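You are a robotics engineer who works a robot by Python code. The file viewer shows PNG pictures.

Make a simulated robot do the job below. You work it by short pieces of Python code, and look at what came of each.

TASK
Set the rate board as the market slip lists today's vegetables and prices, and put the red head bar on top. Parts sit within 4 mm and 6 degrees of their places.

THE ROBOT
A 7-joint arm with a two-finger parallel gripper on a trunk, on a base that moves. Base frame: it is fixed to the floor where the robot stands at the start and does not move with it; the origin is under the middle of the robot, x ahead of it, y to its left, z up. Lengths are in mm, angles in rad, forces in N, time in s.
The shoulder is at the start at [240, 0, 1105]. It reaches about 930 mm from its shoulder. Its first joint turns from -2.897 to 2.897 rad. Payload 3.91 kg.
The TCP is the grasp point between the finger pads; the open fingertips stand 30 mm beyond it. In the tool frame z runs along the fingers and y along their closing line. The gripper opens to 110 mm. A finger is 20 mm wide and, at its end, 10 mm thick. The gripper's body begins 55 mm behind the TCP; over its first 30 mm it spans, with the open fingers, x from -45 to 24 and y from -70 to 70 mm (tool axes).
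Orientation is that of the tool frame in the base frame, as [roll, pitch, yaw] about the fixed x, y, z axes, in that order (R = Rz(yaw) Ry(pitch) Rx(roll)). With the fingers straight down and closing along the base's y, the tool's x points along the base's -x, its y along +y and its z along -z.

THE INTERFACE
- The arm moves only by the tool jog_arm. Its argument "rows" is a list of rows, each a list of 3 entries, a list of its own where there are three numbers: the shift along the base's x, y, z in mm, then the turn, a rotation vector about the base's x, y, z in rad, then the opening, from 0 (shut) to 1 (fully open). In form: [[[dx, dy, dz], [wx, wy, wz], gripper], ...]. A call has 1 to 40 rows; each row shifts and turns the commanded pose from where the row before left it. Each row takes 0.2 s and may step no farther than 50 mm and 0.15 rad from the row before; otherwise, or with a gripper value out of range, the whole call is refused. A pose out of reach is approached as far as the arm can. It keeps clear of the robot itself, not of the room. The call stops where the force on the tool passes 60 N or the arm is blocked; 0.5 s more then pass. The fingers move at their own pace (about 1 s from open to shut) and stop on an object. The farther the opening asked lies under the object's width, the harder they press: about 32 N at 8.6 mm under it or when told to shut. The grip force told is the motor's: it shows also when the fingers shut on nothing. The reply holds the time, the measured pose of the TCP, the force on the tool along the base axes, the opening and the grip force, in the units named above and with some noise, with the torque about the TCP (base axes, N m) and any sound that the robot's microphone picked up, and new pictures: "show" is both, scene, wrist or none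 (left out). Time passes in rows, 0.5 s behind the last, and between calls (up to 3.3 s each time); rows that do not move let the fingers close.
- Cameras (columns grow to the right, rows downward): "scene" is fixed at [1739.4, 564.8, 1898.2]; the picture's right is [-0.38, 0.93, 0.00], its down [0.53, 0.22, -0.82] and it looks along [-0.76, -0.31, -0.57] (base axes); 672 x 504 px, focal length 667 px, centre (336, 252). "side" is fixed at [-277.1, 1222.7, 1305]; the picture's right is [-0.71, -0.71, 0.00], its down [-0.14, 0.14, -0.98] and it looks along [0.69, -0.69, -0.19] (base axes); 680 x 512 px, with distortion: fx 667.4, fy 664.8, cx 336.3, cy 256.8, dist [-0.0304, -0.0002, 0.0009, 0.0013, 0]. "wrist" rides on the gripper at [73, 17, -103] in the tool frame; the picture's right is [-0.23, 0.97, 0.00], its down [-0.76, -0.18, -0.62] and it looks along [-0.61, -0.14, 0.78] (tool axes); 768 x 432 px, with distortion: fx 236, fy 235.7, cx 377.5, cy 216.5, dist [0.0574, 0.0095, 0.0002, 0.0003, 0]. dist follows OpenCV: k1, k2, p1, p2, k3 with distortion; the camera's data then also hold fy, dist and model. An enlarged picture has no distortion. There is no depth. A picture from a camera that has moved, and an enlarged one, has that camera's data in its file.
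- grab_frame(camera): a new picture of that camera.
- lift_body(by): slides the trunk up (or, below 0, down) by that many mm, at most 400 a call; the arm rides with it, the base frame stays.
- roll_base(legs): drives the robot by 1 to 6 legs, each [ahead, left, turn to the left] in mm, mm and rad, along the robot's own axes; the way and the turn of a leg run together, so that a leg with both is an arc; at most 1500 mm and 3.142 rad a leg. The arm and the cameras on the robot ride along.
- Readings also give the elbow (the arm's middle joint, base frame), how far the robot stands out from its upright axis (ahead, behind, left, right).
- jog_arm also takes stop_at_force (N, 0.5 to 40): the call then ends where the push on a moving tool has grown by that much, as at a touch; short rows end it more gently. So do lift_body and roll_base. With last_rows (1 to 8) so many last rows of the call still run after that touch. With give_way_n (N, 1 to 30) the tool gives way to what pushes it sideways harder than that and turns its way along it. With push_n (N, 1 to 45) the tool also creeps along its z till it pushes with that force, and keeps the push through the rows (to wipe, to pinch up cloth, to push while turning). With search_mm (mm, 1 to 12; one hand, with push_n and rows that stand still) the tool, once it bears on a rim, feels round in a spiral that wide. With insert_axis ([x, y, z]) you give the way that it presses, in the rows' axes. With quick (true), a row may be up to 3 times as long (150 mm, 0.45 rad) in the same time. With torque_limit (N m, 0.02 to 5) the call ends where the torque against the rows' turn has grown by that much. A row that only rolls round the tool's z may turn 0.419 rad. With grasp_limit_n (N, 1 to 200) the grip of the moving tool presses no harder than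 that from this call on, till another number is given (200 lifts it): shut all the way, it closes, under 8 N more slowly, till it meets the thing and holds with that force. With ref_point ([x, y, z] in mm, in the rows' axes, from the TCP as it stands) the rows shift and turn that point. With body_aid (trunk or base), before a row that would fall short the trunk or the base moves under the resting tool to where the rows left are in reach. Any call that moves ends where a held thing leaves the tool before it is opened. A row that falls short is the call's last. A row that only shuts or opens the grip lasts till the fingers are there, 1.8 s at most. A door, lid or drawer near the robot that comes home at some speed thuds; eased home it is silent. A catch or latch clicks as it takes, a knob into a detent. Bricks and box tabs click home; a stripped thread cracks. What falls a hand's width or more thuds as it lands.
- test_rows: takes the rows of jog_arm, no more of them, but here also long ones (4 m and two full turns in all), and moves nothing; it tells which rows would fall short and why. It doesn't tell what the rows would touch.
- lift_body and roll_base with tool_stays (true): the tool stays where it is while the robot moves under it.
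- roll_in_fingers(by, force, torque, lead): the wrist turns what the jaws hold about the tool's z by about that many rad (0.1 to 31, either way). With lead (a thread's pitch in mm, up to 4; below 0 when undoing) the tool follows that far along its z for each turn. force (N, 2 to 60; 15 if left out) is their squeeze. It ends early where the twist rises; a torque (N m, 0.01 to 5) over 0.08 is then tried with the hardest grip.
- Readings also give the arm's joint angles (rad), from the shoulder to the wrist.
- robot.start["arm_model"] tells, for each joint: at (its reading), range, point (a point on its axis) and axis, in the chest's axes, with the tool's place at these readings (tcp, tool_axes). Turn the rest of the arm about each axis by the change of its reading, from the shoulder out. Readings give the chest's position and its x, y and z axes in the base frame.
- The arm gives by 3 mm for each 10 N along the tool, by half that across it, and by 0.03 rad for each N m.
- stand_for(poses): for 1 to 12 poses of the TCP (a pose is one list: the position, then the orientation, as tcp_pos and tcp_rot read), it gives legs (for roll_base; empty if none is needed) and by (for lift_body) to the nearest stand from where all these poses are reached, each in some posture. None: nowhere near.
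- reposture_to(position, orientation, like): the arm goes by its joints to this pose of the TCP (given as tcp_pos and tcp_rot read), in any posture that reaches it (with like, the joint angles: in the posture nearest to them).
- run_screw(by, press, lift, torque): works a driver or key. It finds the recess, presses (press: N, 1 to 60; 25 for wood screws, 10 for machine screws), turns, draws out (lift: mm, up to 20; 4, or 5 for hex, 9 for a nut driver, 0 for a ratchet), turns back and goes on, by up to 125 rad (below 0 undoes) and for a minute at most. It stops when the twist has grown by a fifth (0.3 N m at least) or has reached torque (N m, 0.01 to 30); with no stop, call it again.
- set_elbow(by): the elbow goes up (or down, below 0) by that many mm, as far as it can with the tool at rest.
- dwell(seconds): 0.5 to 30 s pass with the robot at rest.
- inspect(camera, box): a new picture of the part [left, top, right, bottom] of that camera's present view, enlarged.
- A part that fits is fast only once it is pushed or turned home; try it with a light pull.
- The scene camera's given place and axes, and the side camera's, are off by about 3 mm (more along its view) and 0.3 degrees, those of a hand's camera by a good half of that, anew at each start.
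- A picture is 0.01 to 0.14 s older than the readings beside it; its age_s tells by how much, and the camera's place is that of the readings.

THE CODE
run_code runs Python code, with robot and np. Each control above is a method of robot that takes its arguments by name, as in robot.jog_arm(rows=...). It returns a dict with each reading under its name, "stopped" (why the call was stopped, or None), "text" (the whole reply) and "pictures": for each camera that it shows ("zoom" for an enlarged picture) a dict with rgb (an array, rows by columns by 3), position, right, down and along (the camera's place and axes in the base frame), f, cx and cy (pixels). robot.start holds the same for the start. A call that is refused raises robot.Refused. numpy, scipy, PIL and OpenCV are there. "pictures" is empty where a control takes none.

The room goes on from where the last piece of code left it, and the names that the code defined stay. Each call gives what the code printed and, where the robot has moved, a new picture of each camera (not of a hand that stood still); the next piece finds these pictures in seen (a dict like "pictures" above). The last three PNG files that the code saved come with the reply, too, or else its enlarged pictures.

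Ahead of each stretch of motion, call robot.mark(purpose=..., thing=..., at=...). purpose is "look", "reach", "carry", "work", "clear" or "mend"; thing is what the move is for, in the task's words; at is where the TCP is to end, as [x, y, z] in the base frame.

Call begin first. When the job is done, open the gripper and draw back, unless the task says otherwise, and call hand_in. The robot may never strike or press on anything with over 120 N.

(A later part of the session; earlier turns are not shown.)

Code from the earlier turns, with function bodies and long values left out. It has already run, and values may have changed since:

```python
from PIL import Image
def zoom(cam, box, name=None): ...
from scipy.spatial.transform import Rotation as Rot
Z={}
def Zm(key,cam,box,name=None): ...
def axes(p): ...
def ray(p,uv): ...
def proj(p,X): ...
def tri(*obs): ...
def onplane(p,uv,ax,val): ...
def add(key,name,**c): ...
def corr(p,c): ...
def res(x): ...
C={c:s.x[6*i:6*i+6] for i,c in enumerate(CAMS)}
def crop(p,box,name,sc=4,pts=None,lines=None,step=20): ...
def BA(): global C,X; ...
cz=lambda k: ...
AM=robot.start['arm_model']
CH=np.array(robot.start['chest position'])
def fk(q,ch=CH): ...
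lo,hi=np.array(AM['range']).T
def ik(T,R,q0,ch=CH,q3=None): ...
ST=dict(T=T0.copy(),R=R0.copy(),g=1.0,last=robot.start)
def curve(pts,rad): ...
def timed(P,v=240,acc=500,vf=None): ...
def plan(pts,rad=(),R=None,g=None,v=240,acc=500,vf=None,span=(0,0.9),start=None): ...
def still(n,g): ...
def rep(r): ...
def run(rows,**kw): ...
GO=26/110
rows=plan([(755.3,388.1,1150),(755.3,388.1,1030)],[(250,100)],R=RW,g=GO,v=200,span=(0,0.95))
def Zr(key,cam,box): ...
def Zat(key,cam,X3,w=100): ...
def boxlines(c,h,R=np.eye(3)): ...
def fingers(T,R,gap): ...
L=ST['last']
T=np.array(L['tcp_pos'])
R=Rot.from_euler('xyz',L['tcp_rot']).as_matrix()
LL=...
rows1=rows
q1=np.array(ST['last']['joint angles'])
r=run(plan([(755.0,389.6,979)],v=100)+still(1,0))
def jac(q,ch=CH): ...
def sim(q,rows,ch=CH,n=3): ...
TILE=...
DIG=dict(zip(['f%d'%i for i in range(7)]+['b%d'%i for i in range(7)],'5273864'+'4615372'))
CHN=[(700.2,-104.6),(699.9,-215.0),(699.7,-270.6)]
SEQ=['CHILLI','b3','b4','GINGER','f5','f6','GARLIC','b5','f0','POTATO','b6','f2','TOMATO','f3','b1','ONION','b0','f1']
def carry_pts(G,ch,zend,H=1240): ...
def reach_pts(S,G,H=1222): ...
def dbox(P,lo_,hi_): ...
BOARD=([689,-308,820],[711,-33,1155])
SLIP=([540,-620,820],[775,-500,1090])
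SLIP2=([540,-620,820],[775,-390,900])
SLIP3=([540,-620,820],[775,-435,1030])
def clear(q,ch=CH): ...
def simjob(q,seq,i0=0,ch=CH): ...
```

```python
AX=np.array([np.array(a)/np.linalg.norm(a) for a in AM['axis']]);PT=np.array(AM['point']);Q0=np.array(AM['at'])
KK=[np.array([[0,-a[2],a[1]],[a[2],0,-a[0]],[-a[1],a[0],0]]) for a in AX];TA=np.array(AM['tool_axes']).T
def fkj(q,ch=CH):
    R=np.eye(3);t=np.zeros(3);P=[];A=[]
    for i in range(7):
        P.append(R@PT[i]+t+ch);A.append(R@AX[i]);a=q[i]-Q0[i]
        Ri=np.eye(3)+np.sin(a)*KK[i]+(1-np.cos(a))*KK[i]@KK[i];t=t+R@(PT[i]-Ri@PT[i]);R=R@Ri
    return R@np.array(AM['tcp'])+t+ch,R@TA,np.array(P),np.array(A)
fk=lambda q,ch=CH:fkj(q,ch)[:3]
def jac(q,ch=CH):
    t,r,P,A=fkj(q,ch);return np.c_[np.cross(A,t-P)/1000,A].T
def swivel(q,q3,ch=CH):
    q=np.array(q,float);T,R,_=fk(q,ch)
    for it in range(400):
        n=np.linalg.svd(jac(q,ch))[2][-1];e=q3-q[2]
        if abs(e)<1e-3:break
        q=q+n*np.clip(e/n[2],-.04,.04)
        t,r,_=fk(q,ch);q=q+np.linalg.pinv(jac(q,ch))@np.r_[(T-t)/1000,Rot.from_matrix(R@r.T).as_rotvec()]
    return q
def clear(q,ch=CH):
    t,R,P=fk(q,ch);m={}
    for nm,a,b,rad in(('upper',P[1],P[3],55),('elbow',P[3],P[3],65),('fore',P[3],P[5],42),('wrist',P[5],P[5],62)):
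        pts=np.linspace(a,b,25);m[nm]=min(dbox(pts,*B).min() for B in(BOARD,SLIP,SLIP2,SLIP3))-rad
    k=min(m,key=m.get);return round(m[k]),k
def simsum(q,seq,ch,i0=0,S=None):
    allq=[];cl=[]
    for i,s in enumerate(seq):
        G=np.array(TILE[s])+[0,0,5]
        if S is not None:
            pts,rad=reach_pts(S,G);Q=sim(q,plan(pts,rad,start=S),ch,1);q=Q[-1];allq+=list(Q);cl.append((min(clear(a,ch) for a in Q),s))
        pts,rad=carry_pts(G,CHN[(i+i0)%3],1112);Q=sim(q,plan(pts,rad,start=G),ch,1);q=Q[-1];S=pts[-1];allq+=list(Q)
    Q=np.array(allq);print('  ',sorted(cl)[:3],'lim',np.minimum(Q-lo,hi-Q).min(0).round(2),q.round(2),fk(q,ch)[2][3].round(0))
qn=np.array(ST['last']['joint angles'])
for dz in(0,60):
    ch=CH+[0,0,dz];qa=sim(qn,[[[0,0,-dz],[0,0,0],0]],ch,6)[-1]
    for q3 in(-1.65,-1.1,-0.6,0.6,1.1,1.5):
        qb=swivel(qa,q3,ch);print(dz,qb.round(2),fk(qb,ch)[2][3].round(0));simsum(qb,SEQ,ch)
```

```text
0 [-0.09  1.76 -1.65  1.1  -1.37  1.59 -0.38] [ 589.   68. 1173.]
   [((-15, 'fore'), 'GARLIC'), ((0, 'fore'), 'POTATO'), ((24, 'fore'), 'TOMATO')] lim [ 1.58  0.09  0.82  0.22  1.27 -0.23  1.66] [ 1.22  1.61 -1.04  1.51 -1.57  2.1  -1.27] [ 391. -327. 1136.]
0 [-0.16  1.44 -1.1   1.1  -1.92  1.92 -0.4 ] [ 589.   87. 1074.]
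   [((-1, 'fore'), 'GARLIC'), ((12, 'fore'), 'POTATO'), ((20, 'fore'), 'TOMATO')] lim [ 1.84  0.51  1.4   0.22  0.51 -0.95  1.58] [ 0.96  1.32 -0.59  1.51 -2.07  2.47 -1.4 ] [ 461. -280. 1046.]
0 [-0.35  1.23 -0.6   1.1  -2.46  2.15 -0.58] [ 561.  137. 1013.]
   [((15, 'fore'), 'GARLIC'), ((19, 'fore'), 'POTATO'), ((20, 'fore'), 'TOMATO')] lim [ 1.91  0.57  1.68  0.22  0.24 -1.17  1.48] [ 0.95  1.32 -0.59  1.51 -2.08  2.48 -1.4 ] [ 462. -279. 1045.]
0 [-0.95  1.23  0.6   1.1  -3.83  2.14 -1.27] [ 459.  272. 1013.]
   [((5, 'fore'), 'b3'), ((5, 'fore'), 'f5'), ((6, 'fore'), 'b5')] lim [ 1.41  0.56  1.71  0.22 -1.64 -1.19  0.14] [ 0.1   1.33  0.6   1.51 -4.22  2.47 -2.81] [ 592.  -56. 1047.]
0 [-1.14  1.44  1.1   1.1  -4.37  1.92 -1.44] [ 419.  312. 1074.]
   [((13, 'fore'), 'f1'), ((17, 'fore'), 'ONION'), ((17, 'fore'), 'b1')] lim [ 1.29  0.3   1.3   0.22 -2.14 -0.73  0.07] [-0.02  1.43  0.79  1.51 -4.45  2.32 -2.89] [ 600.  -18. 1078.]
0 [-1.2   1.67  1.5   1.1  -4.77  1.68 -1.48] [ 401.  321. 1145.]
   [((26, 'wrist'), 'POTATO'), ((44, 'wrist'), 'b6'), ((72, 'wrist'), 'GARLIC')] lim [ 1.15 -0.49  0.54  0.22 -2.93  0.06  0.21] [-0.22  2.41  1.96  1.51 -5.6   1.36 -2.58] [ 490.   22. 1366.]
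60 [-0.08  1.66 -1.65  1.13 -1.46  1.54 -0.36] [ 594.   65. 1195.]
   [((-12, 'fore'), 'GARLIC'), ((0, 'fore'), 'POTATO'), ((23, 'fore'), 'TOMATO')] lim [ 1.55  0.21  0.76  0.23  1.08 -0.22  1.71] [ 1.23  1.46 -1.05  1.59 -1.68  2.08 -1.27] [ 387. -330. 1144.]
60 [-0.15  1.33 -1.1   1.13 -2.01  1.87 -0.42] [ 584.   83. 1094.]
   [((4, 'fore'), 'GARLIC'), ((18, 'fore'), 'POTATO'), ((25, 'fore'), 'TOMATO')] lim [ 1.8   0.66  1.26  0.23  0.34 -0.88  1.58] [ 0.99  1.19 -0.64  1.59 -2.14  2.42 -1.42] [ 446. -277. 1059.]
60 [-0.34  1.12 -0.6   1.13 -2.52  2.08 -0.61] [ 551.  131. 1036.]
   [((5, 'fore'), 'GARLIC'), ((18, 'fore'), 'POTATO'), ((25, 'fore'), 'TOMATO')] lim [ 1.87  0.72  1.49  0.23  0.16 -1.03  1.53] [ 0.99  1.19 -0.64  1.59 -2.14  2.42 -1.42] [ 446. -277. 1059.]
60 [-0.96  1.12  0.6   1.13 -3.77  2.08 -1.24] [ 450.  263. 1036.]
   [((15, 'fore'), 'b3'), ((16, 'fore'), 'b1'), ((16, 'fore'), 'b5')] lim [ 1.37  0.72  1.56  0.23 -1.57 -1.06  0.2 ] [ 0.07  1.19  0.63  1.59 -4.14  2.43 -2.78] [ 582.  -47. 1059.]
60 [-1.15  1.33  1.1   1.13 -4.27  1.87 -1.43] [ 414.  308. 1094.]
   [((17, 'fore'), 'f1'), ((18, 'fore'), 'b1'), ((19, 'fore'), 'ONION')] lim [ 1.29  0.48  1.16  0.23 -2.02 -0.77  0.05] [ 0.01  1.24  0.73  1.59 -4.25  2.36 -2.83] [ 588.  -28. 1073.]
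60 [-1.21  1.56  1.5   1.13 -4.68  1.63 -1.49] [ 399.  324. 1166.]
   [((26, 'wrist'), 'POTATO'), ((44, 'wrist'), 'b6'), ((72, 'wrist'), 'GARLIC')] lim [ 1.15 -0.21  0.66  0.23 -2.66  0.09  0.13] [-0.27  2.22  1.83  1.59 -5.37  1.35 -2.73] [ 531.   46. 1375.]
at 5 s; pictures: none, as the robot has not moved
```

```python
for dz in(0,60):
    ch=CH+[0,0,dz];qa=sim(qn,[[[0,0,-dz],[0,0,0],0]],ch,6)[-1]
    for q3 in(-1.75,-1.85,-1.95,-2.05,-2.2):
        qb=swivel(qa,q3,ch);print(dz,qb.round(2),fk(qb,ch)[2][3].round(0));simsum(qb,SEQ,ch)
```

```text
0 [-0.1   1.82 -1.75  1.1  -1.27  1.53 -0.4 ] [ 584.   70. 1190.]
   [((3, 'fore'), 'GARLIC'), ((3, 'fore'), 'POTATO'), ((42, 'fore'), 'ONION')] lim [ 1.53 -0.05  0.64  0.22  1.37 -0.01  1.62] [ 1.33  1.87 -1.33  1.51 -1.28  1.82 -1.32] [ 355. -324. 1220.]
0 [-0.12  1.88 -1.85  1.1  -1.17  1.47 -0.42] [ 579.   73. 1207.]
   [((12, 'fore'), 'POTATO'), ((22, 'fore'), 'GARLIC'), ((45, 'wrist'), 'b6')] lim [ 1.5  -0.39  0.39  0.22  1.49  0.09  1.49] [ 1.36  2.16 -1.63  1.51 -0.98  1.55 -1.45] [ 338. -286. 1305.]
0 [-0.14  1.94 -1.95  1.1  -1.07  1.42 -0.44] [ 573.   78. 1222.]
   [((22, 'fore'), 'POTATO'), ((39, 'fore'), 'GARLIC'), ((45, 'wrist'), 'b6')] lim [ 1.5  -0.64  0.24  0.22  1.65  0.18  1.35] [ 1.3   2.39 -1.92  1.51 -0.71  1.38 -1.6 ] [ 341. -237. 1360.]
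0 [-0.16  1.99 -2.05  1.1  -0.98  1.38 -0.47] [ 566.   84. 1237.]
   [((26, 'wrist'), 'POTATO'), ((45, 'wrist'), 'b6'), ((53, 'fore'), 'GARLIC')] lim [ 1.47 -0.73  0.2   0.22  1.8   0.27  1.29] [ 1.25  2.46 -2.03  1.51 -0.62  1.33 -1.66] [ 345. -218. 1375.]
0 [-0.21  2.05 -2.2   1.1  -0.84  1.31 -0.52] [ 555.   95. 1255.]
   [((26, 'wrist'), 'POTATO'), ((45, 'wrist'), 'b6'), ((61, 'fore'), 'GARLIC')] lim [ 1.4  -1.1   0.13  0.22  1.96  0.38  1.28] [ 1.24  2.47 -2.06  1.51 -0.61  1.32 -1.67] [ 346. -215. 1377.]
60 [-0.09  1.72 -1.75  1.13 -1.36  1.47 -0.37] [ 592.   67. 1213.]
   [((1, 'fore'), 'POTATO'), ((6, 'fore'), 'GARLIC'), ((38, 'fore'), 'ONION')] lim [1.51 0.08 0.63 0.23 1.17 0.06 1.68] [ 1.35  1.76 -1.37  1.59 -1.37  1.76 -1.28] [ 352. -336. 1241.]
60 [-0.11  1.78 -1.85  1.13 -1.26  1.41 -0.39] [ 588.   71. 1231.]
   [((10, 'fore'), 'POTATO'), ((26, 'fore'), 'GARLIC'), ((45, 'wrist'), 'b6')] lim [ 1.49 -0.29  0.35  0.23  1.26  0.17  1.55] [ 1.36  2.08 -1.67  1.59 -1.07  1.47 -1.39] [ 339. -303. 1337.]
60 [-0.13  1.84 -1.95  1.13 -1.16  1.36 -0.41] [ 584.   76. 1248.]
   [((21, 'fore'), 'POTATO'), ((44, 'fore'), 'GARLIC'), ((45, 'wrist'), 'b6')] lim [ 1.49 -0.55  0.18  0.23  1.38  0.27  1.4 ] [ 1.3   2.31 -1.95  1.59 -0.81  1.28 -1.54] [ 346. -257. 1398.]
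60 [-0.15  1.89 -2.05  1.13 -1.06  1.31 -0.43] [ 578.   83. 1264.]
   [((26, 'wrist'), 'POTATO'), ((45, 'wrist'), 'b6'), ((57, 'fore'), 'GARLIC')] lim [ 1.48 -0.65  0.09  0.23  1.51  0.37  1.33] [ 1.24  2.39 -2.08  1.59 -0.69  1.21 -1.61] [ 353. -234. 1418.]
60 [-0.2   1.96 -2.2   1.13 -0.92  1.23 -0.48] [ 568.   95. 1284.]
   [((26, 'wrist'), 'POTATO'), ((45, 'wrist'), 'b6'), ((67, 'fore'), 'GARLIC')] lim [ 1.52 -0.79 -0.03  0.23  1.69  0.5   1.31] [ 1.22  2.42 -2.12  1.59 -0.65  1.19 -1.63] [ 355. -226. 1424.]
at 5 s; pictures: none, as the robot has not moved
```

```python
def sim(q,rows,ch=CH,n=3):
    q=np.array(q,float);T,R,_=fk(q,ch);out=[]
    for d,w,g in rows:
        for k in range(n):
            T=T+np.array(d)/n;R=Rot.from_rotvec(np.array(w)/n).as_matrix()@R
            for it in range(3):
                t,r,_=fk(q,ch);J=jac(q,ch);e=np.r_[(T-t)/1000,Rot.from_matrix(R@r.T).as_rotvec()]
                dq=np.linalg.pinv(J)@e;qc=np.clip(q+dq,lo,hi);bad=np.abs(qc-q-dq)>1e-9
                if bad.any():
                    d0=np.where(bad,qc-q,0);dq=d0+np.linalg.pinv(J*~bad)@(e-J@d0)
                q=q+dq
        out.append(q)
    return np.array(out)
for dz in(0,58):
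    ch=CH+[0,0,dz];qa=sim(qn,[[[0,0,-dz],[0,0,0],0]],ch,6)[-1]
    for q3 in(-1.65,-1.85,-2.05):
        qb=swivel(qa,q3,ch);print(dz,qb.round(2),fk(qb,ch)[2][3].round(0));simsum(qb,SEQ,ch)
simjob(qb,SEQ,0,ch)
```

```text
0 [-0.09  1.76 -1.65  1.1  -1.36  1.59 -0.38] [ 589.   68. 1173.]
   [((3, 'fore'), 'POTATO'), ((4, 'fore'), 'GARLIC'), ((43, 'fore'), 'ONION')] lim [1.54 0.   0.65 0.22 1.35 0.   1.63] [ 1.32  1.85 -1.31  1.51 -1.3   1.83 -1.31] [ 357. -325. 1215.]
0 [-0.12  1.88 -1.85  1.1  -1.17  1.47 -0.42] [ 579.   73. 1207.]
   [((3, 'fore'), 'POTATO'), ((4, 'fore'), 'GARLIC'), ((43, 'fore'), 'ONION')] lim [1.54 0.   0.65 0.22 1.35 0.   1.63] [ 1.32  1.85 -1.31  1.51 -1.3   1.83 -1.31] [ 357. -325. 1215.]
0 [-0.16  1.99 -2.05  1.1  -0.98  1.38 -0.47] [ 566.   84. 1237.]
   [((3, 'fore'), 'POTATO'), ((4, 'fore'), 'GARLIC'), ((43, 'fore'), 'ONION')] lim [1.54 0.   0.52 0.22 1.35 0.   1.63] [ 1.32  1.85 -1.31  1.51 -1.3   1.83 -1.31] [ 357. -325. 1215.]
58 [-0.08  1.66 -1.65  1.13 -1.46  1.54 -0.36] [ 594.   65. 1194.]
   [((-2, 'fore'), 'GARLIC'), ((0, 'fore'), 'POTATO'), ((31, 'elbow'), 'f2')] lim [1.54 0.16 0.71 0.23 1.12 0.   1.7 ] [ 1.33  1.68 -1.29  1.59 -1.45  1.85 -1.27] [ 359. -338. 1215.]
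58 [-0.11  1.78 -1.85  1.13 -1.26  1.42 -0.39] [ 588.   71. 1231.]
   [((4, 'fore'), 'POTATO'), ((16, 'fore'), 'GARLIC'), ((45, 'fore'), 'b6')] lim [1.5  0.   0.56 0.23 1.23 0.13 1.65] [ 1.36  1.83 -1.42  1.59 -1.31  1.7  -1.3 ] [ 347. -332. 1260.]
58 [-0.15  1.89 -2.05  1.13 -1.06  1.31 -0.44] [ 577.   83. 1263.]
   [((4, 'fore'), 'POTATO'), ((16, 'fore'), 'GARLIC'), ((45, 'fore'), 'b6')] lim [1.5  0.   0.52 0.23 1.23 0.13 1.65] [ 1.36  1.83 -1.42  1.59 -1.31  1.7  -1.3 ] [ 347. -332. 1260.]
   carry 18 (101, 'wrist') [ 1.19  1.93 -1.44  1.83 -1.19  1.6  -0.91] [ 396. -299. 1296.] lim [0.   0.52 0.74 0.23]
b3 reach (79, 'fore') [ 0.35  1.87 -1.92  1.93 -1.39  1.15 -0.08] [ 577.  -87. 1260.] lim [0.03 0.65 0.61 0.26]
   carry 19 (83, 'fore') [ 1.33  1.87 -1.44  1.69 -1.26  1.66 -1.17] [ 357. -324. 1275.] lim [0.   0.66 0.61 0.17]
b4 reach (68, 'fore') [ 0.52  1.88 -1.9   2.03 -1.43  1.15 -0.14] [ 558. -142. 1262.] lim [0.04 0.66 0.53 0.2 ]
   carry 19 (72, 'fore') [ 1.36  1.84 -1.44  1.59 -1.3   1.69 -1.3 ] [ 346. -331. 1265.] lim [0.   0.68 0.53 0.14]
GINGER reach (110, 'elbow') [-0.16  1.78 -1.9   1.26 -1.27  1.33 -0.22] [ 585.   88. 1226.] lim [0.04 0.67 0.86 0.17]
   carry 19 (101, 'wrist') [ 1.19  1.92 -1.43  1.83 -1.2   1.61 -0.9 ] [ 397. -301. 1290.] lim [0.   0.68 0.74 0.22]
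f5 reach (89, 'fore') [ 0.69  1.86 -1.97  2.27 -1.6   1.09 -0.04] [ 531. -197. 1252.] lim [0.04 0.6  0.28 0.25]
   carry 18 (91, 'fore') [ 1.32  1.85 -1.42  1.69 -1.27  1.67 -1.16] [ 358. -325. 1270.] lim [0.   0.62 0.28 0.16]
f6 reach (80, 'wrist') [ 0.88  1.84 -1.96  2.31 -1.63  1.11 -0.17] [ 488. -250. 1246.] lim [0.04 0.61 0.23 0.19]
   carry 19 (79, 'wrist') [ 1.36  1.82 -1.42  1.59 -1.32  1.71 -1.3 ] [ 347. -332. 1259.] lim [0.   0.63 0.23 0.13]
GARLIC reach (16, 'fore') [ 0.68  1.81 -1.72  1.72 -1.36  1.39 -0.56] [ 536. -193. 1243.] lim [0.09 0.84 0.84 0.15]
   carry 14 (23, 'fore') [ 1.19  1.9  -1.42  1.83 -1.22  1.63 -0.9 ] [ 398. -302. 1285.] lim [0.06 0.86 0.74 0.2 ]
b5 reach (56, 'fore') [ 0.7   1.83 -1.86  2.1  -1.49  1.2  -0.22] [ 530. -200. 1247.] lim [0.07 0.71 0.45 0.24]
   carry 18 (58, 'fore') [ 1.32  1.85 -1.41  1.69 -1.28  1.68 -1.16] [ 359. -326. 1267.] lim [0.02 0.73 0.45 0.15]
f0 reach (110, 'elbow') [-0.16  1.79 -2.    1.63 -1.36  1.14  0.12] [ 585.   87. 1228.] lim [0.03 0.57 0.66 0.18]
   carry 23 (101, 'wrist') [ 1.36  1.83 -1.42  1.59 -1.31  1.71 -1.3 ] [ 347. -332. 1260.] lim [0.   0.58 0.64 0.13]
POTATO reach (4, 'fore') [ 0.83  1.81 -1.77  1.96 -1.42  1.3  -0.48] [ 502. -237. 1242.] lim [0.08 0.8  0.6  0.16]
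   carry 14 (8, 'fore') [ 1.19  1.91 -1.42  1.83 -1.21  1.62 -0.9 ] [ 398. -301. 1288.] lim [0.04 0.82 0.6  0.21]
b6 reach (45, 'fore') [ 0.87  1.82 -1.84  2.15 -1.51  1.21 -0.34] [ 493. -247. 1243.] lim [0.06 0.72 0.41 0.24]
   carry 17 (45, 'wrist') [ 1.32  1.85 -1.42  1.69 -1.28  1.68 -1.16] [ 358. -326. 1268.] lim [0.02 0.74 0.41 0.16]
f2 reach (72, 'elbow') [ 0.15  1.85 -2.    1.96 -1.45  1.08  0.14] [ 590.  -22. 1250.] lim [0.04 0.57 0.53 0.18]
   carry 21 (78, 'elbow') [ 1.36  1.83 -1.43  1.59 -1.31  1.7  -1.3 ] [ 347. -332. 1261.] lim [0.   0.59 0.52 0.13]
TOMATO reach (63, 'fore') [ 0.31  1.82 -1.78  1.53 -1.31  1.38 -0.4 ] [ 584.  -74. 1247.] lim [0.08 0.78 0.93 0.16]
   carry 15 (68, 'fore') [ 1.19  1.91 -1.43  1.83 -1.21  1.61 -0.9 ] [ 397. -301. 1290.] lim [0.04 0.79 0.74 0.21]
f3 reach (81, 'elbow') [ 0.32  1.86 -1.99  2.09 -1.51  1.07  0.12] [ 581.  -80. 1254.] lim [0.05 0.58 0.45 0.25]
   carry 19 (87, 'elbow') [ 1.32  1.86 -1.42  1.69 -1.27  1.67 -1.16] [ 358. -325. 1271.] lim [0.   0.6  0.44 0.16]
b1 reach (76, 'elbow') [ 0.03  1.82 -1.93  1.66 -1.34  1.2  -0.03] [ 592.   22. 1242.] lim [0.04 0.63 0.72 0.19]
   carry 22 (79, 'elbow') [ 1.36  1.84 -1.44  1.59 -1.3   1.69 -1.3 ] [ 346. -331. 1264.] lim [0.   0.64 0.73 0.14]
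ONION reach (52, 'fore') [ 0.51  1.85 -1.82  1.85 -1.36  1.26 -0.3 ] [ 560. -141. 1256.] lim [0.05 0.74 0.72 0.17]
   carry 15 (56, 'fore') [ 1.19  1.93 -1.44  1.83 -1.19  1.6  -0.91] [ 396. -299. 1295.] lim [0.02 0.76 0.72 0.23]
b0 reach (107, 'elbow') [-0.14  1.8  -1.96  1.48 -1.29  1.22 -0.05] [ 586.   80. 1233.] lim [0.   0.61 0.75 0.26]
   carry 22 (101, 'wrist') [ 1.32  1.85 -1.42  1.69 -1.27  1.68 -1.16] [ 358. -326. 1269.] lim [0.   0.62 0.79 0.16]
f1 reach (81, 'elbow') [-0.01  1.83 -2.    1.81 -1.4   1.1   0.14] [ 591.   34. 1241.] lim [0.03 0.56 0.59 0.19]
   carry 22 (84, 'elbow') [ 1.36  1.83 -1.42  1.59 -1.31  1.7  -1.3 ] [ 347. -332. 1260.] lim [0.   0.58 0.59 0.13]
at 5 s; pictures: none, as the robot has not moved
```

```python
robot.mark(purpose='carry',thing='CHILLI tile',at=[700.2,-104.6,1114])
r=robot.lift_body(by=58);ST['T']=ST['T']+[0,0,58];ST['last']=r;rep(r)
CH=np.array(r['chest position'])
def check(rows):
    ch=np.array(ST['last']['chest position']);Q=sim(ST['last']['joint angles'],rows,ch,2);c=min(clear(a,ch) for a in Q);print('rows',len(rows),'clear',c,'elbow->',fk(Q[-1],ch)[2][3].round(0));return c[0]
pts,rad=carry_pts((755.0,389.6,979),CHN[0],1198);rad[0]=(30,rad[0][1])
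rows=plan(pts,rad,vf=lambda q,u,L:240 if L-u>70 else 130)
print((ST['T']+np.cumsum([a[0] for a in rows],0)).round(0)[-9:])
assert not r['stopped'] and check(rows)>15
r=run(rows);print(r['joint angles'])
```

```text
t 6.7 stop None pos [755.0, 389.9, 1036.6] err [ 0.   0.3 -0.4] rot [-3. -2.  1.] F [0.2, 0.4, -0.9] M [-0.01, 0.02, 0.0] gap 11.3 32.0 elbow [587.7, 68.8, 1230.1] chest [140.7, -0.9, 1162.7]
[[ 719.  138. 1217.]
 [ 715.   93. 1230.]
 [ 711.   47. 1238.]
 [ 707.   -0. 1240.]
 [ 704.  -45. 1240.]
 [ 702.  -73. 1239.]
 [ 701.  -97. 1230.]
 [ 700. -105. 1208.]
 [ 700. -105. 1198.]]
rows 16 clear (92, 'elbow') elbow-> [ 418. -294. 1279.]
t 10.2 stop None pos [699.6, -105.3, 1198.5] err [-0.6 -0.7  0.5] rot [-3. -2.  1.] F [-0.2, -0.2, -0.4] M [0.01, 0.02, 0.02] gap 11.3 31.9 elbow [410.0, -291.2, 1293.3] chest [139.4, -1.1, 1161.2]
[1.145, 1.916, -1.236, 1.696, -1.175, 1.84, -0.908]
at 10 s; pictures: scene, wrist, side
```

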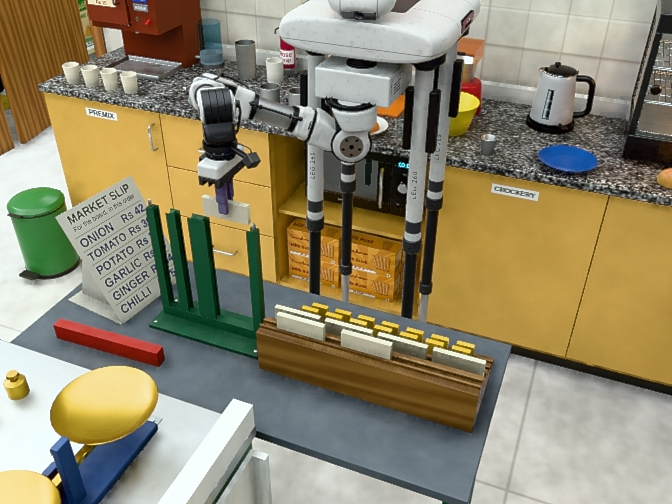

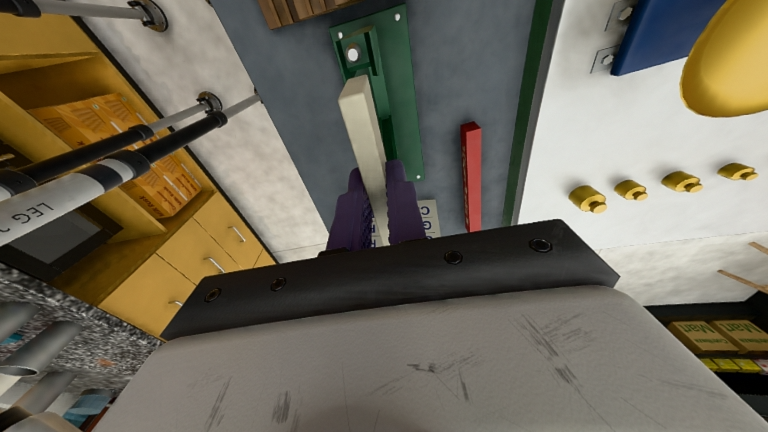

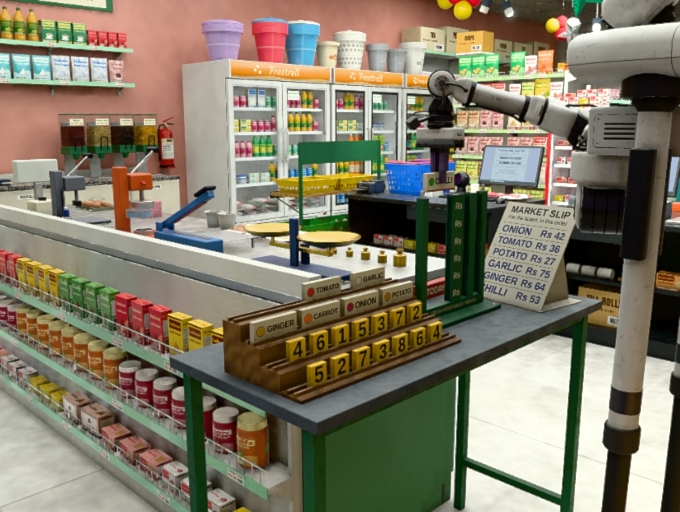

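```python
def pose():
    L=ST['last'];return np.array(L['tcp_pos']),Rot.from_euler('xyz',L['tcp_rot']).as_matrix()
POSTS=sum([boxlines([700.3+0.0025*((a+b)/2+40),(a+b)/2,1136.1-20],[11,(a-b)/2,20]) for a,b in((-33,-54),(-155.2,-199.3),(-230.7,-255),(-286.3,-307.4))],[])
def lineup(c,half,ztop=None,wrist=True):
    T,R=pose();zt=T[2]-5 if ztop is None else ztop
    cen=[CHN[c][0],CHN[c][1],zt-22.5];LL=boxlines(cen,[6,half,22.5])
    Zat('s1','scene',np.array(cen)-[0,0,15]);Zat('d1','side',np.array(cen)-[0,0,15])
    b=(120,120,560,400) if half>30 else (220,140,460,360);sc=2 if half>30 else 3
    crop(cz('s1'),b,'a.png',sc,lines=[proj(cz('s1'),l) for l in LL],step=40)
    crop(cz('d1'),b,'b.png',sc,lines=[proj(cz('d1'),l) for l in LL],step=40)
    if wrist:
        Zr('w1','wrist',[200,10,520,190]);crop(cz('w1'),(230,0,560,430),'c.png',2,lines=[proj(cz('w1'),l) for l in LL+POSTS],step=40)
lineup(0,55)
```

```text
at 10 s; pictures: a.png, b.png, c.png
```

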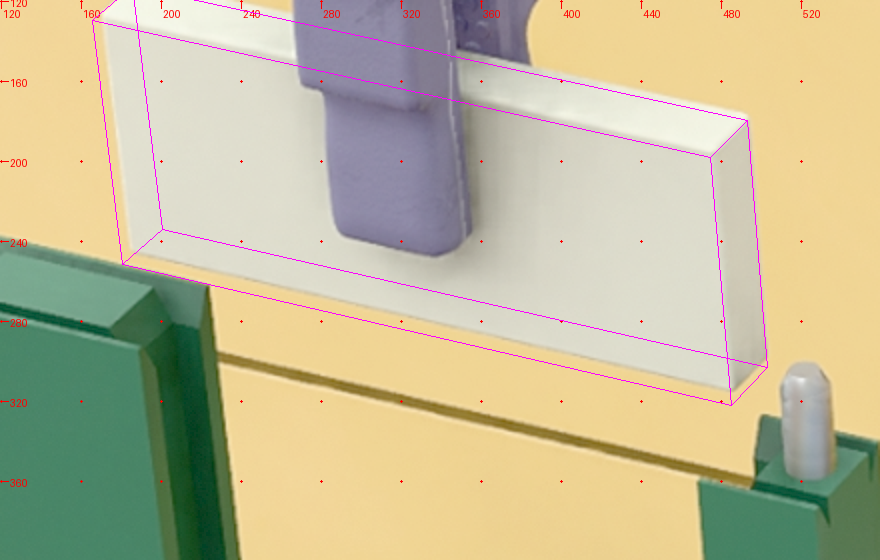

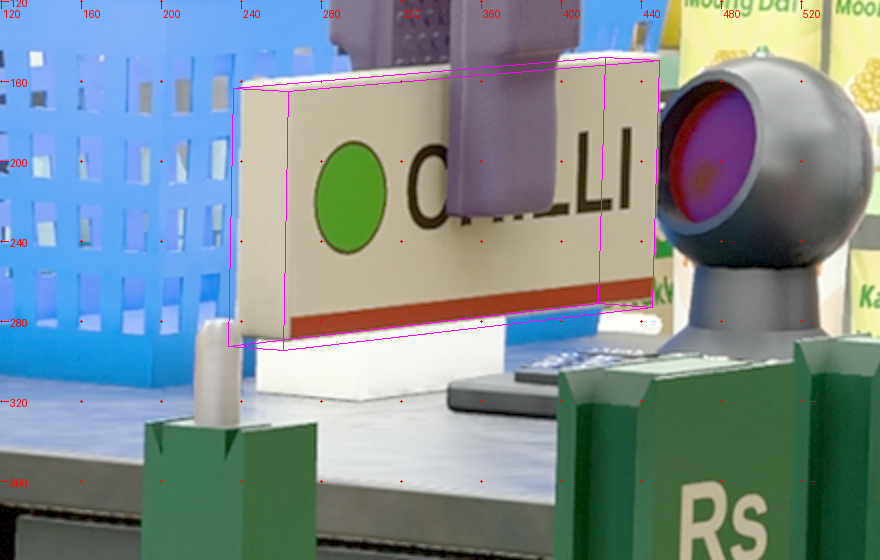

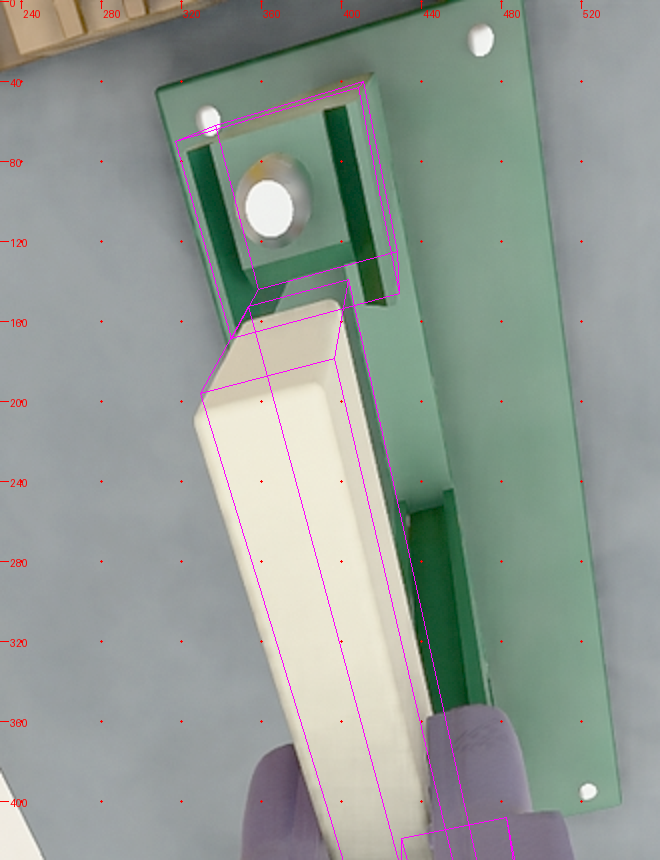

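```python
rows=[[[1.2,0.2,-6],[0,0,0],0]]+[[[0,0,-13],[0,0,0],0]]*6
r=run(rows,stop_at_force=12);print(r['text'])
```

```text
t 13.9 stop None pos [701.1, -104.3, 1115.5] err [-0.3  0.1  1.5] rot [-2. -2.  1.] F [-0.8, 0.5, -0.1] M [0.01, -0.01, 0.03] gap 11.3 31.5 elbow [407.0, -308.5, 1252.4] chest [139.3, -1.1, 1161.4]
time_s: 13.9
tcp_pos: [701.1, -104.3, 1115.5]
tcp_rot: [3.14, 0.002, 1.57]
wrist_force: [-0.8, 0.5, -0.1]
ft_torque: [0.01, -0.01, 0.03]
finger_gap: 11.3
gripper_force: 31.5
joint angles: [1.168, 1.808, -1.346, 1.819, -1.285, 1.724, -0.873]
elbow: [407.0, -308.5, 1252.4]
joints allow a turn about the tool's z of: [2.618, -2.094]
trunk travel left (down, up): [-678.0, 4.0]
robot x, y, heading: [-0.3, 0.1, -0.002]
stands out: [757.0, 340.0, 340.0, 378.0]
chest position: [139.3, -1.1, 1161.4]
chest axes: [[1.0, 0.0, 0.0], [0.0, 1.0, 0.0], [0.0, 0.0, 1.0]]
at 14 s; pictures: scene, wrist, side
```

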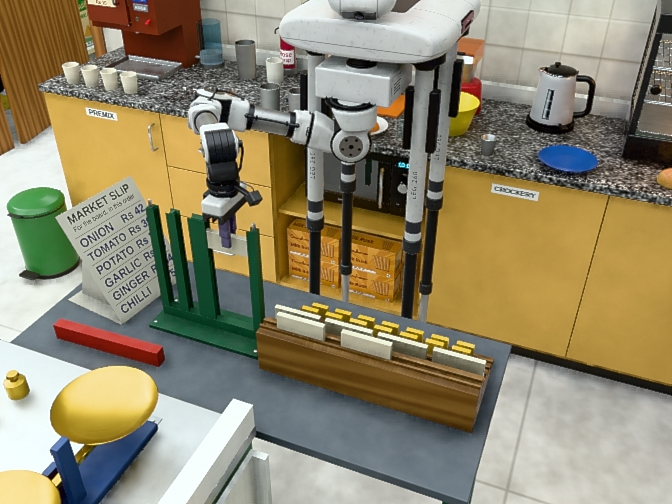

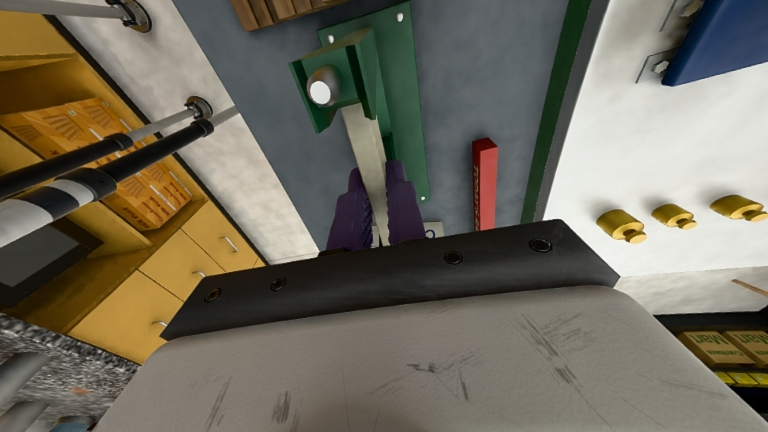

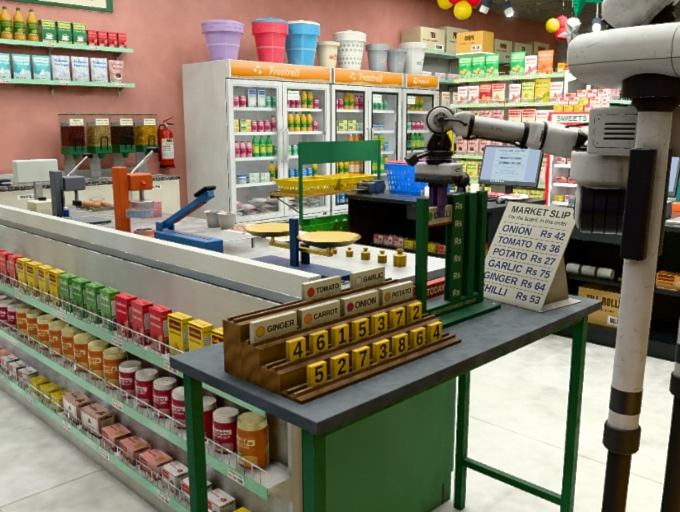

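```python
Zat('d1','side',[700,-130,1150]);Image.fromarray(Z['d1']['rgb']).save('a.png')
Z['wb1']=dict(seen['wrist']);Z['wb1']['cam']='wrist'
Zr('wb2','wrist',[400,120,600,240])
robot.mark(purpose='clear',thing='CHILLI tile',at=[701.4,-104.4,1114])
r=run(still(1,GO));print(r['text'][-300:], r.keys())
Zat('s1','scene',[700,-170,1000],220);Image.fromarray(Z['s1']['rgb']).save('b.png')
```

```text
t 14.7 stop None pos [701.2, -104.3, 1115.3] err [-0.2  0.1  1.3] rot [-2. -2.  1.] F [0.4, -0.4, -0.2] M [0.01, -0.01, -0.05] gap 26.1 0.0 elbow [407.0, -308.5, 1252.4] chest [139.3, -1.1, 1161.4]
]
joints allow a turn about the tool's z of: [2.618, -2.094]
trunk travel left (down, up): [-678.0, 4.0]
robot x, y, heading: [-0.3, 0.1, -0.002]
stands out: [757.0, 340.0, 340.0, 378.0]
chest position: [139.3, -1.1, 1161.4]
chest axes: [[1.0, 0.0, 0.0], [0.0, 1.0, 0.0], [0.0, 0.0, 1.0]]
heard: thud dict_keys(['stopped', 'text', 'time_s', 'tcp_pos', 'tcp_rot', 'wrist_force', 'mean force', 'ft_torque', 'finger_gap', 'gripper_force', 'joint angles', 'elbow', "joints allow a turn about the tool's z of", 'trunk travel left (down, up)', 'robot x, y, heading', 'stands out', 'chest position', 'chest axes', 'heard', 'pictures'])
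at 15 s; pictures: scene, wrist, side, a.png, b.png
```

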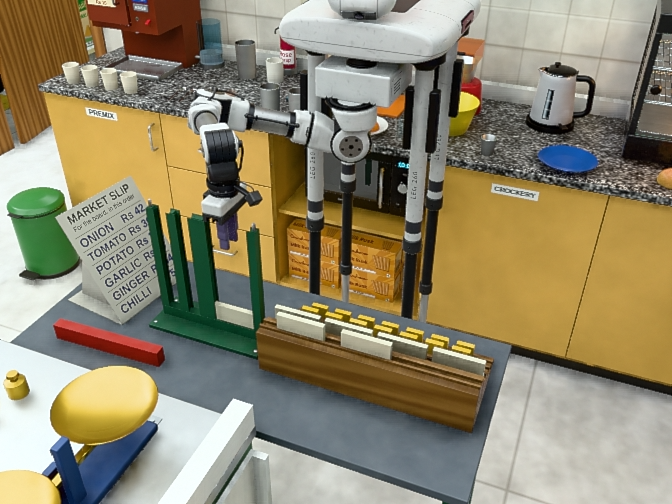

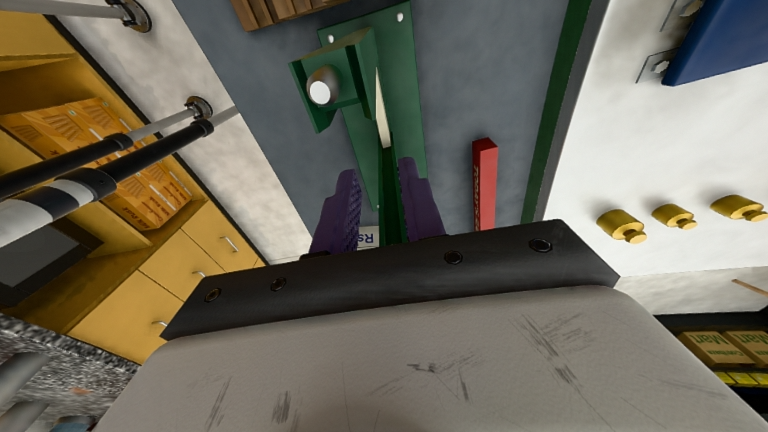

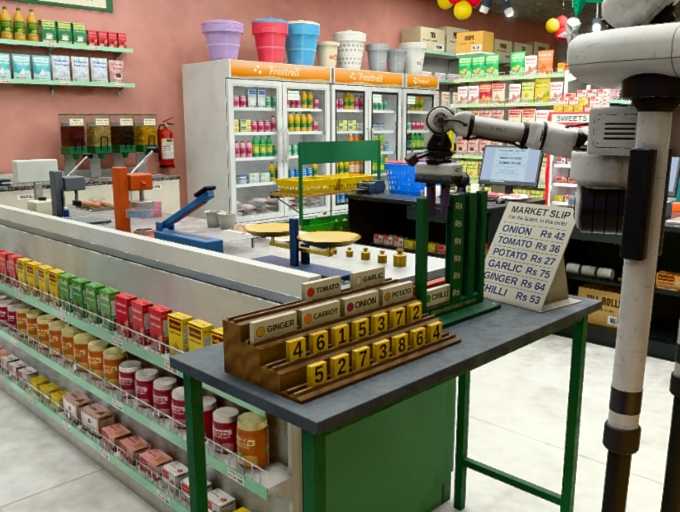

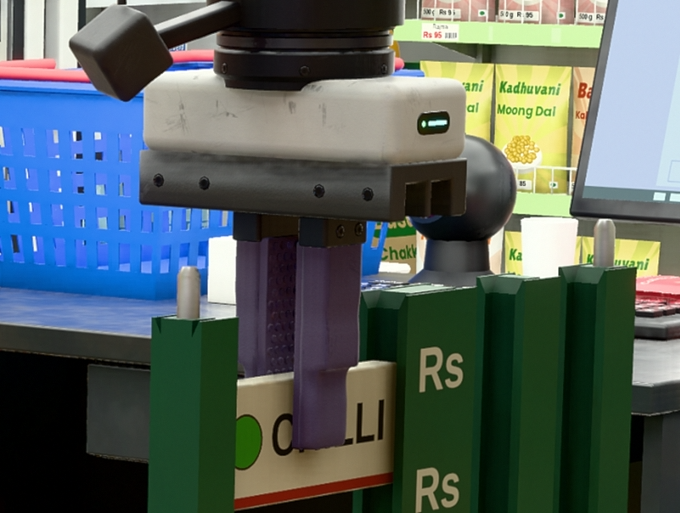

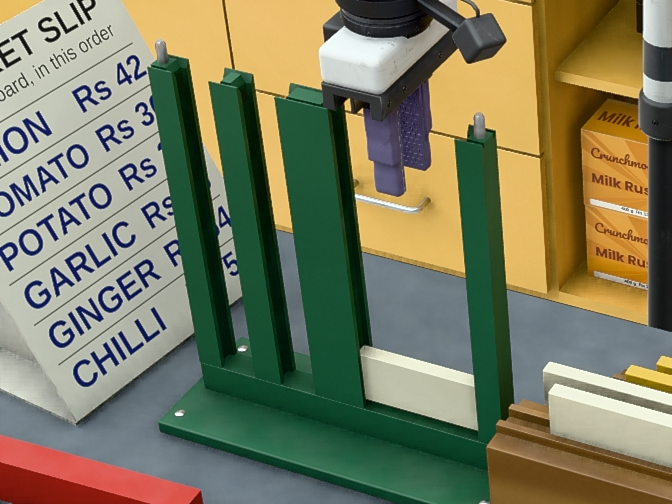

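```python
def label(s): return ('digit tile '+DIG[s]) if s in DIG else s+' tile'
def reach(s,dy=0.,minc=15):
    G=np.array(TILE[s])+[0,dy,4.5];pts,rad=reach_pts(ST['T'],G)
    rows=plan(pts,rad,g=GO,vf=lambda q,u,L:(170 if u<130 else 240) if L-u>75 else 110)
    assert check(rows)>minc
    robot.mark(purpose='reach',thing=label(s),at=G.tolist())
    r=run(rows);assert not r['stopped'];return rows
def lookgrasp(s):
    T,R=pose();c=np.array(TILE[s])-[0,0,22];LL=boxlines(c,[6,20 if s in DIG else 54.5,22])+fingers(T,R,ST['last']['finger_gap'])
    Zat('s1','scene',c+[0,0,20]);Zat('d1','side',c+[0,0,20])
    crop(cz('s1'),(160,120,520,400),'a.png',2,lines=[proj(cz('s1'),l) for l in LL],step=40)
    crop(cz('d1'),(160,120,520,400),'b.png',2,lines=[proj(cz('d1'),l) for l in LL],step=40)
S=ST['T'].copy();G=np.array(TILE['b3'])+[0,0,4.5];pts,rad=reach_pts(S,G)
rows=plan(pts,rad,g=GO,vf=lambda q,u,L:(170 if u<130 else 240) if L-u>75 else 110);P=(S+np.cumsum([a[0] for a in rows],0));print(P.round(0))
assert all(p[2]>1205 for p in P if -70<p[1]<20)
reach('b3');lookgrasp('b3')
```

```text
[[ 701. -104. 1124.]
 [ 701. -104. 1152.]
 [ 701. -104. 1185.]
 [ 700.  -90. 1214.]
 [ 696.  -58. 1222.]
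 [ 691.  -13. 1222.]
 [ 686.   32. 1214.]
 [ 678.   71. 1189.]
 [ 671.  105. 1157.]
 [ 664.  135. 1122.]
 [ 657.  166. 1087.]
 [ 650.  194. 1051.]
 [ 644.  219. 1012.]
 [ 641.  232.  984.]
 [ 639.  238.  964.]
 [ 639.  239.  942.]
 [ 639.  239.  921.]
 [ 639.  239.  911.]]
rows 18 clear (58, 'elbow') elbow-> [ 582. -106. 1214.]
t 19.2 stop None pos [638.0, 239.2, 909.3] err [-0.9  0.3 -1.9] rot [-0.  2.  4.] F [0.5, 0.1, 0.1] M [-0.02, 0.02, -0.01] gap 26.1 0.0 elbow [581.7, -110.8, 1195.9] chest [139.8, -0.9, 1162.3]
at 19 s; pictures: scene, wrist, side, a.png, b.png
```

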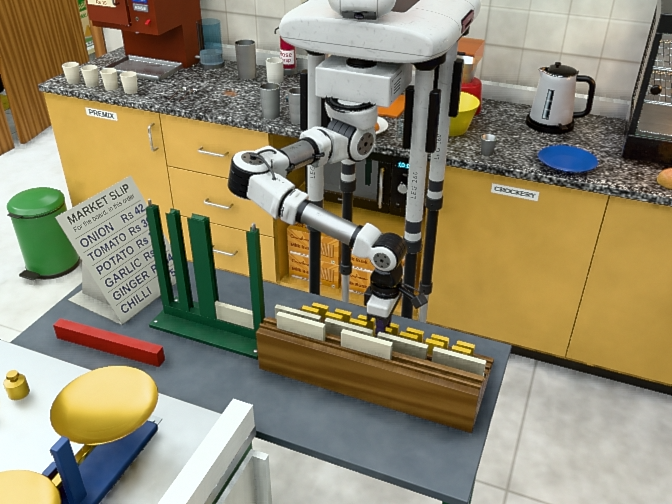

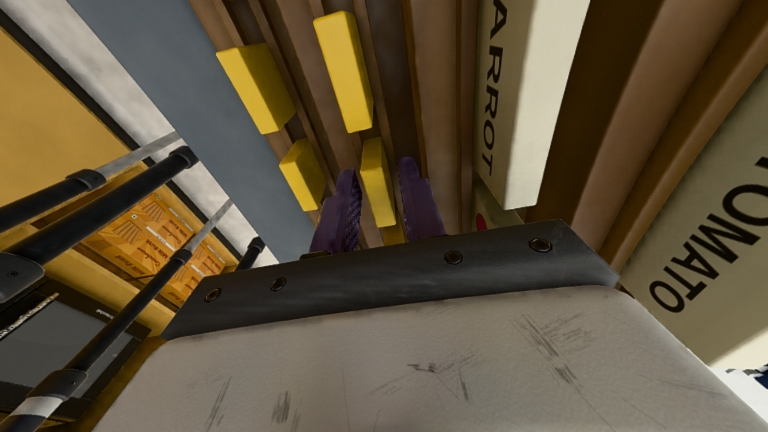

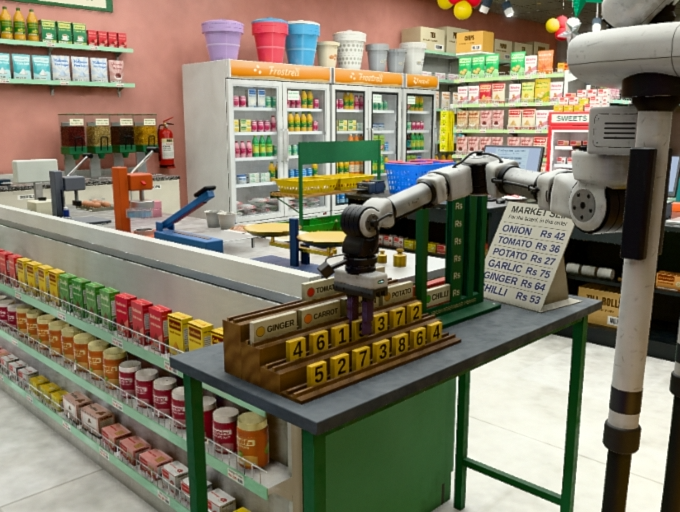

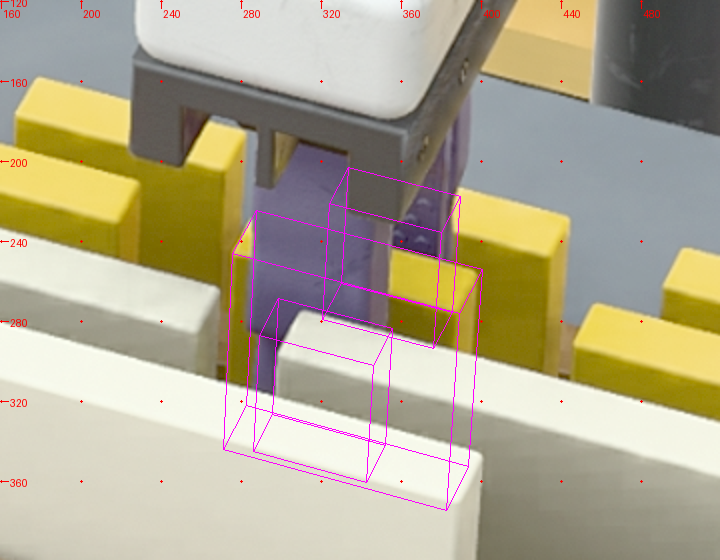

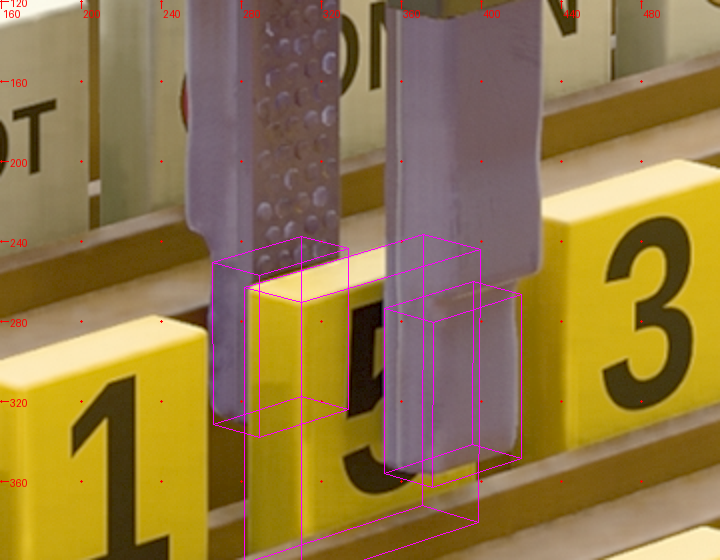

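```python
XO=[1.0,1.0,1.0];YO=[0.,0.,0.]
def carry(s,c,zend=1196,minc=15):
    robot.mark(purpose='reach',thing=label(s),at=ST['T'].tolist())
    r=run(still(1,0));assert 9.5<r['finger_gap']<13 and not r['stopped']
    T,R=pose();dy=T[1]-TILE[s][1];ST['dy']=dy;ST['dz']=T[2]-TILE[s][2]
    tgt=(CHN[c][0]+XO[c],CHN[c][1]+dy+YO[c])
    pts,rad=carry_pts(ST['T'],tgt,zend)
    rows=plan(pts,rad,vf=lambda q,u,L:(130 if u<25 else 240) if L-u>70 else 130)
    assert check(rows)>minc
    robot.mark(purpose='carry',thing=label(s),at=[tgt[0],tgt[1],1112])
    r=run(rows);assert not r['stopped'];print('tile off',np.round([r['tcp_pos'][0]-CHN[c][0],r['tcp_pos'][1]-dy-CHN[c][1]],1))
carry('b3',1);lineup(1,20,pose()[0][2]-ST['dz'])
```

```text
t 20.0 stop None pos [637.6, 239.8, 911.7] err [-1.3  0.9  0.5] rot [-0.  2.  4.] F [0.1, -1.4, -0.1] M [0.03, -0.01, 0.0] gap 11.3 32.1 elbow [582.3, -109.5, 1195.6] chest [139.8, -0.9, 1162.3]
rows 18 clear (51, 'elbow') elbow-> [ 382. -318. 1263.]
t 24.0 stop None pos [700.5, -214.9, 1195.5] err [-0.4 -0.8 -0.5] rot [-0.  1.  4.] F [0.3, -0.1, -0.8] M [0.01, -0.02, -0.04] gap 11.2 31.9 elbow [370.7, -312.5, 1293.8] chest [139.3, 0.7, 1163.9]
tile off [ 0.6 -0.8]
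at 24 s; pictures: scene, wrist, side, a.png, b.png, c.png
```

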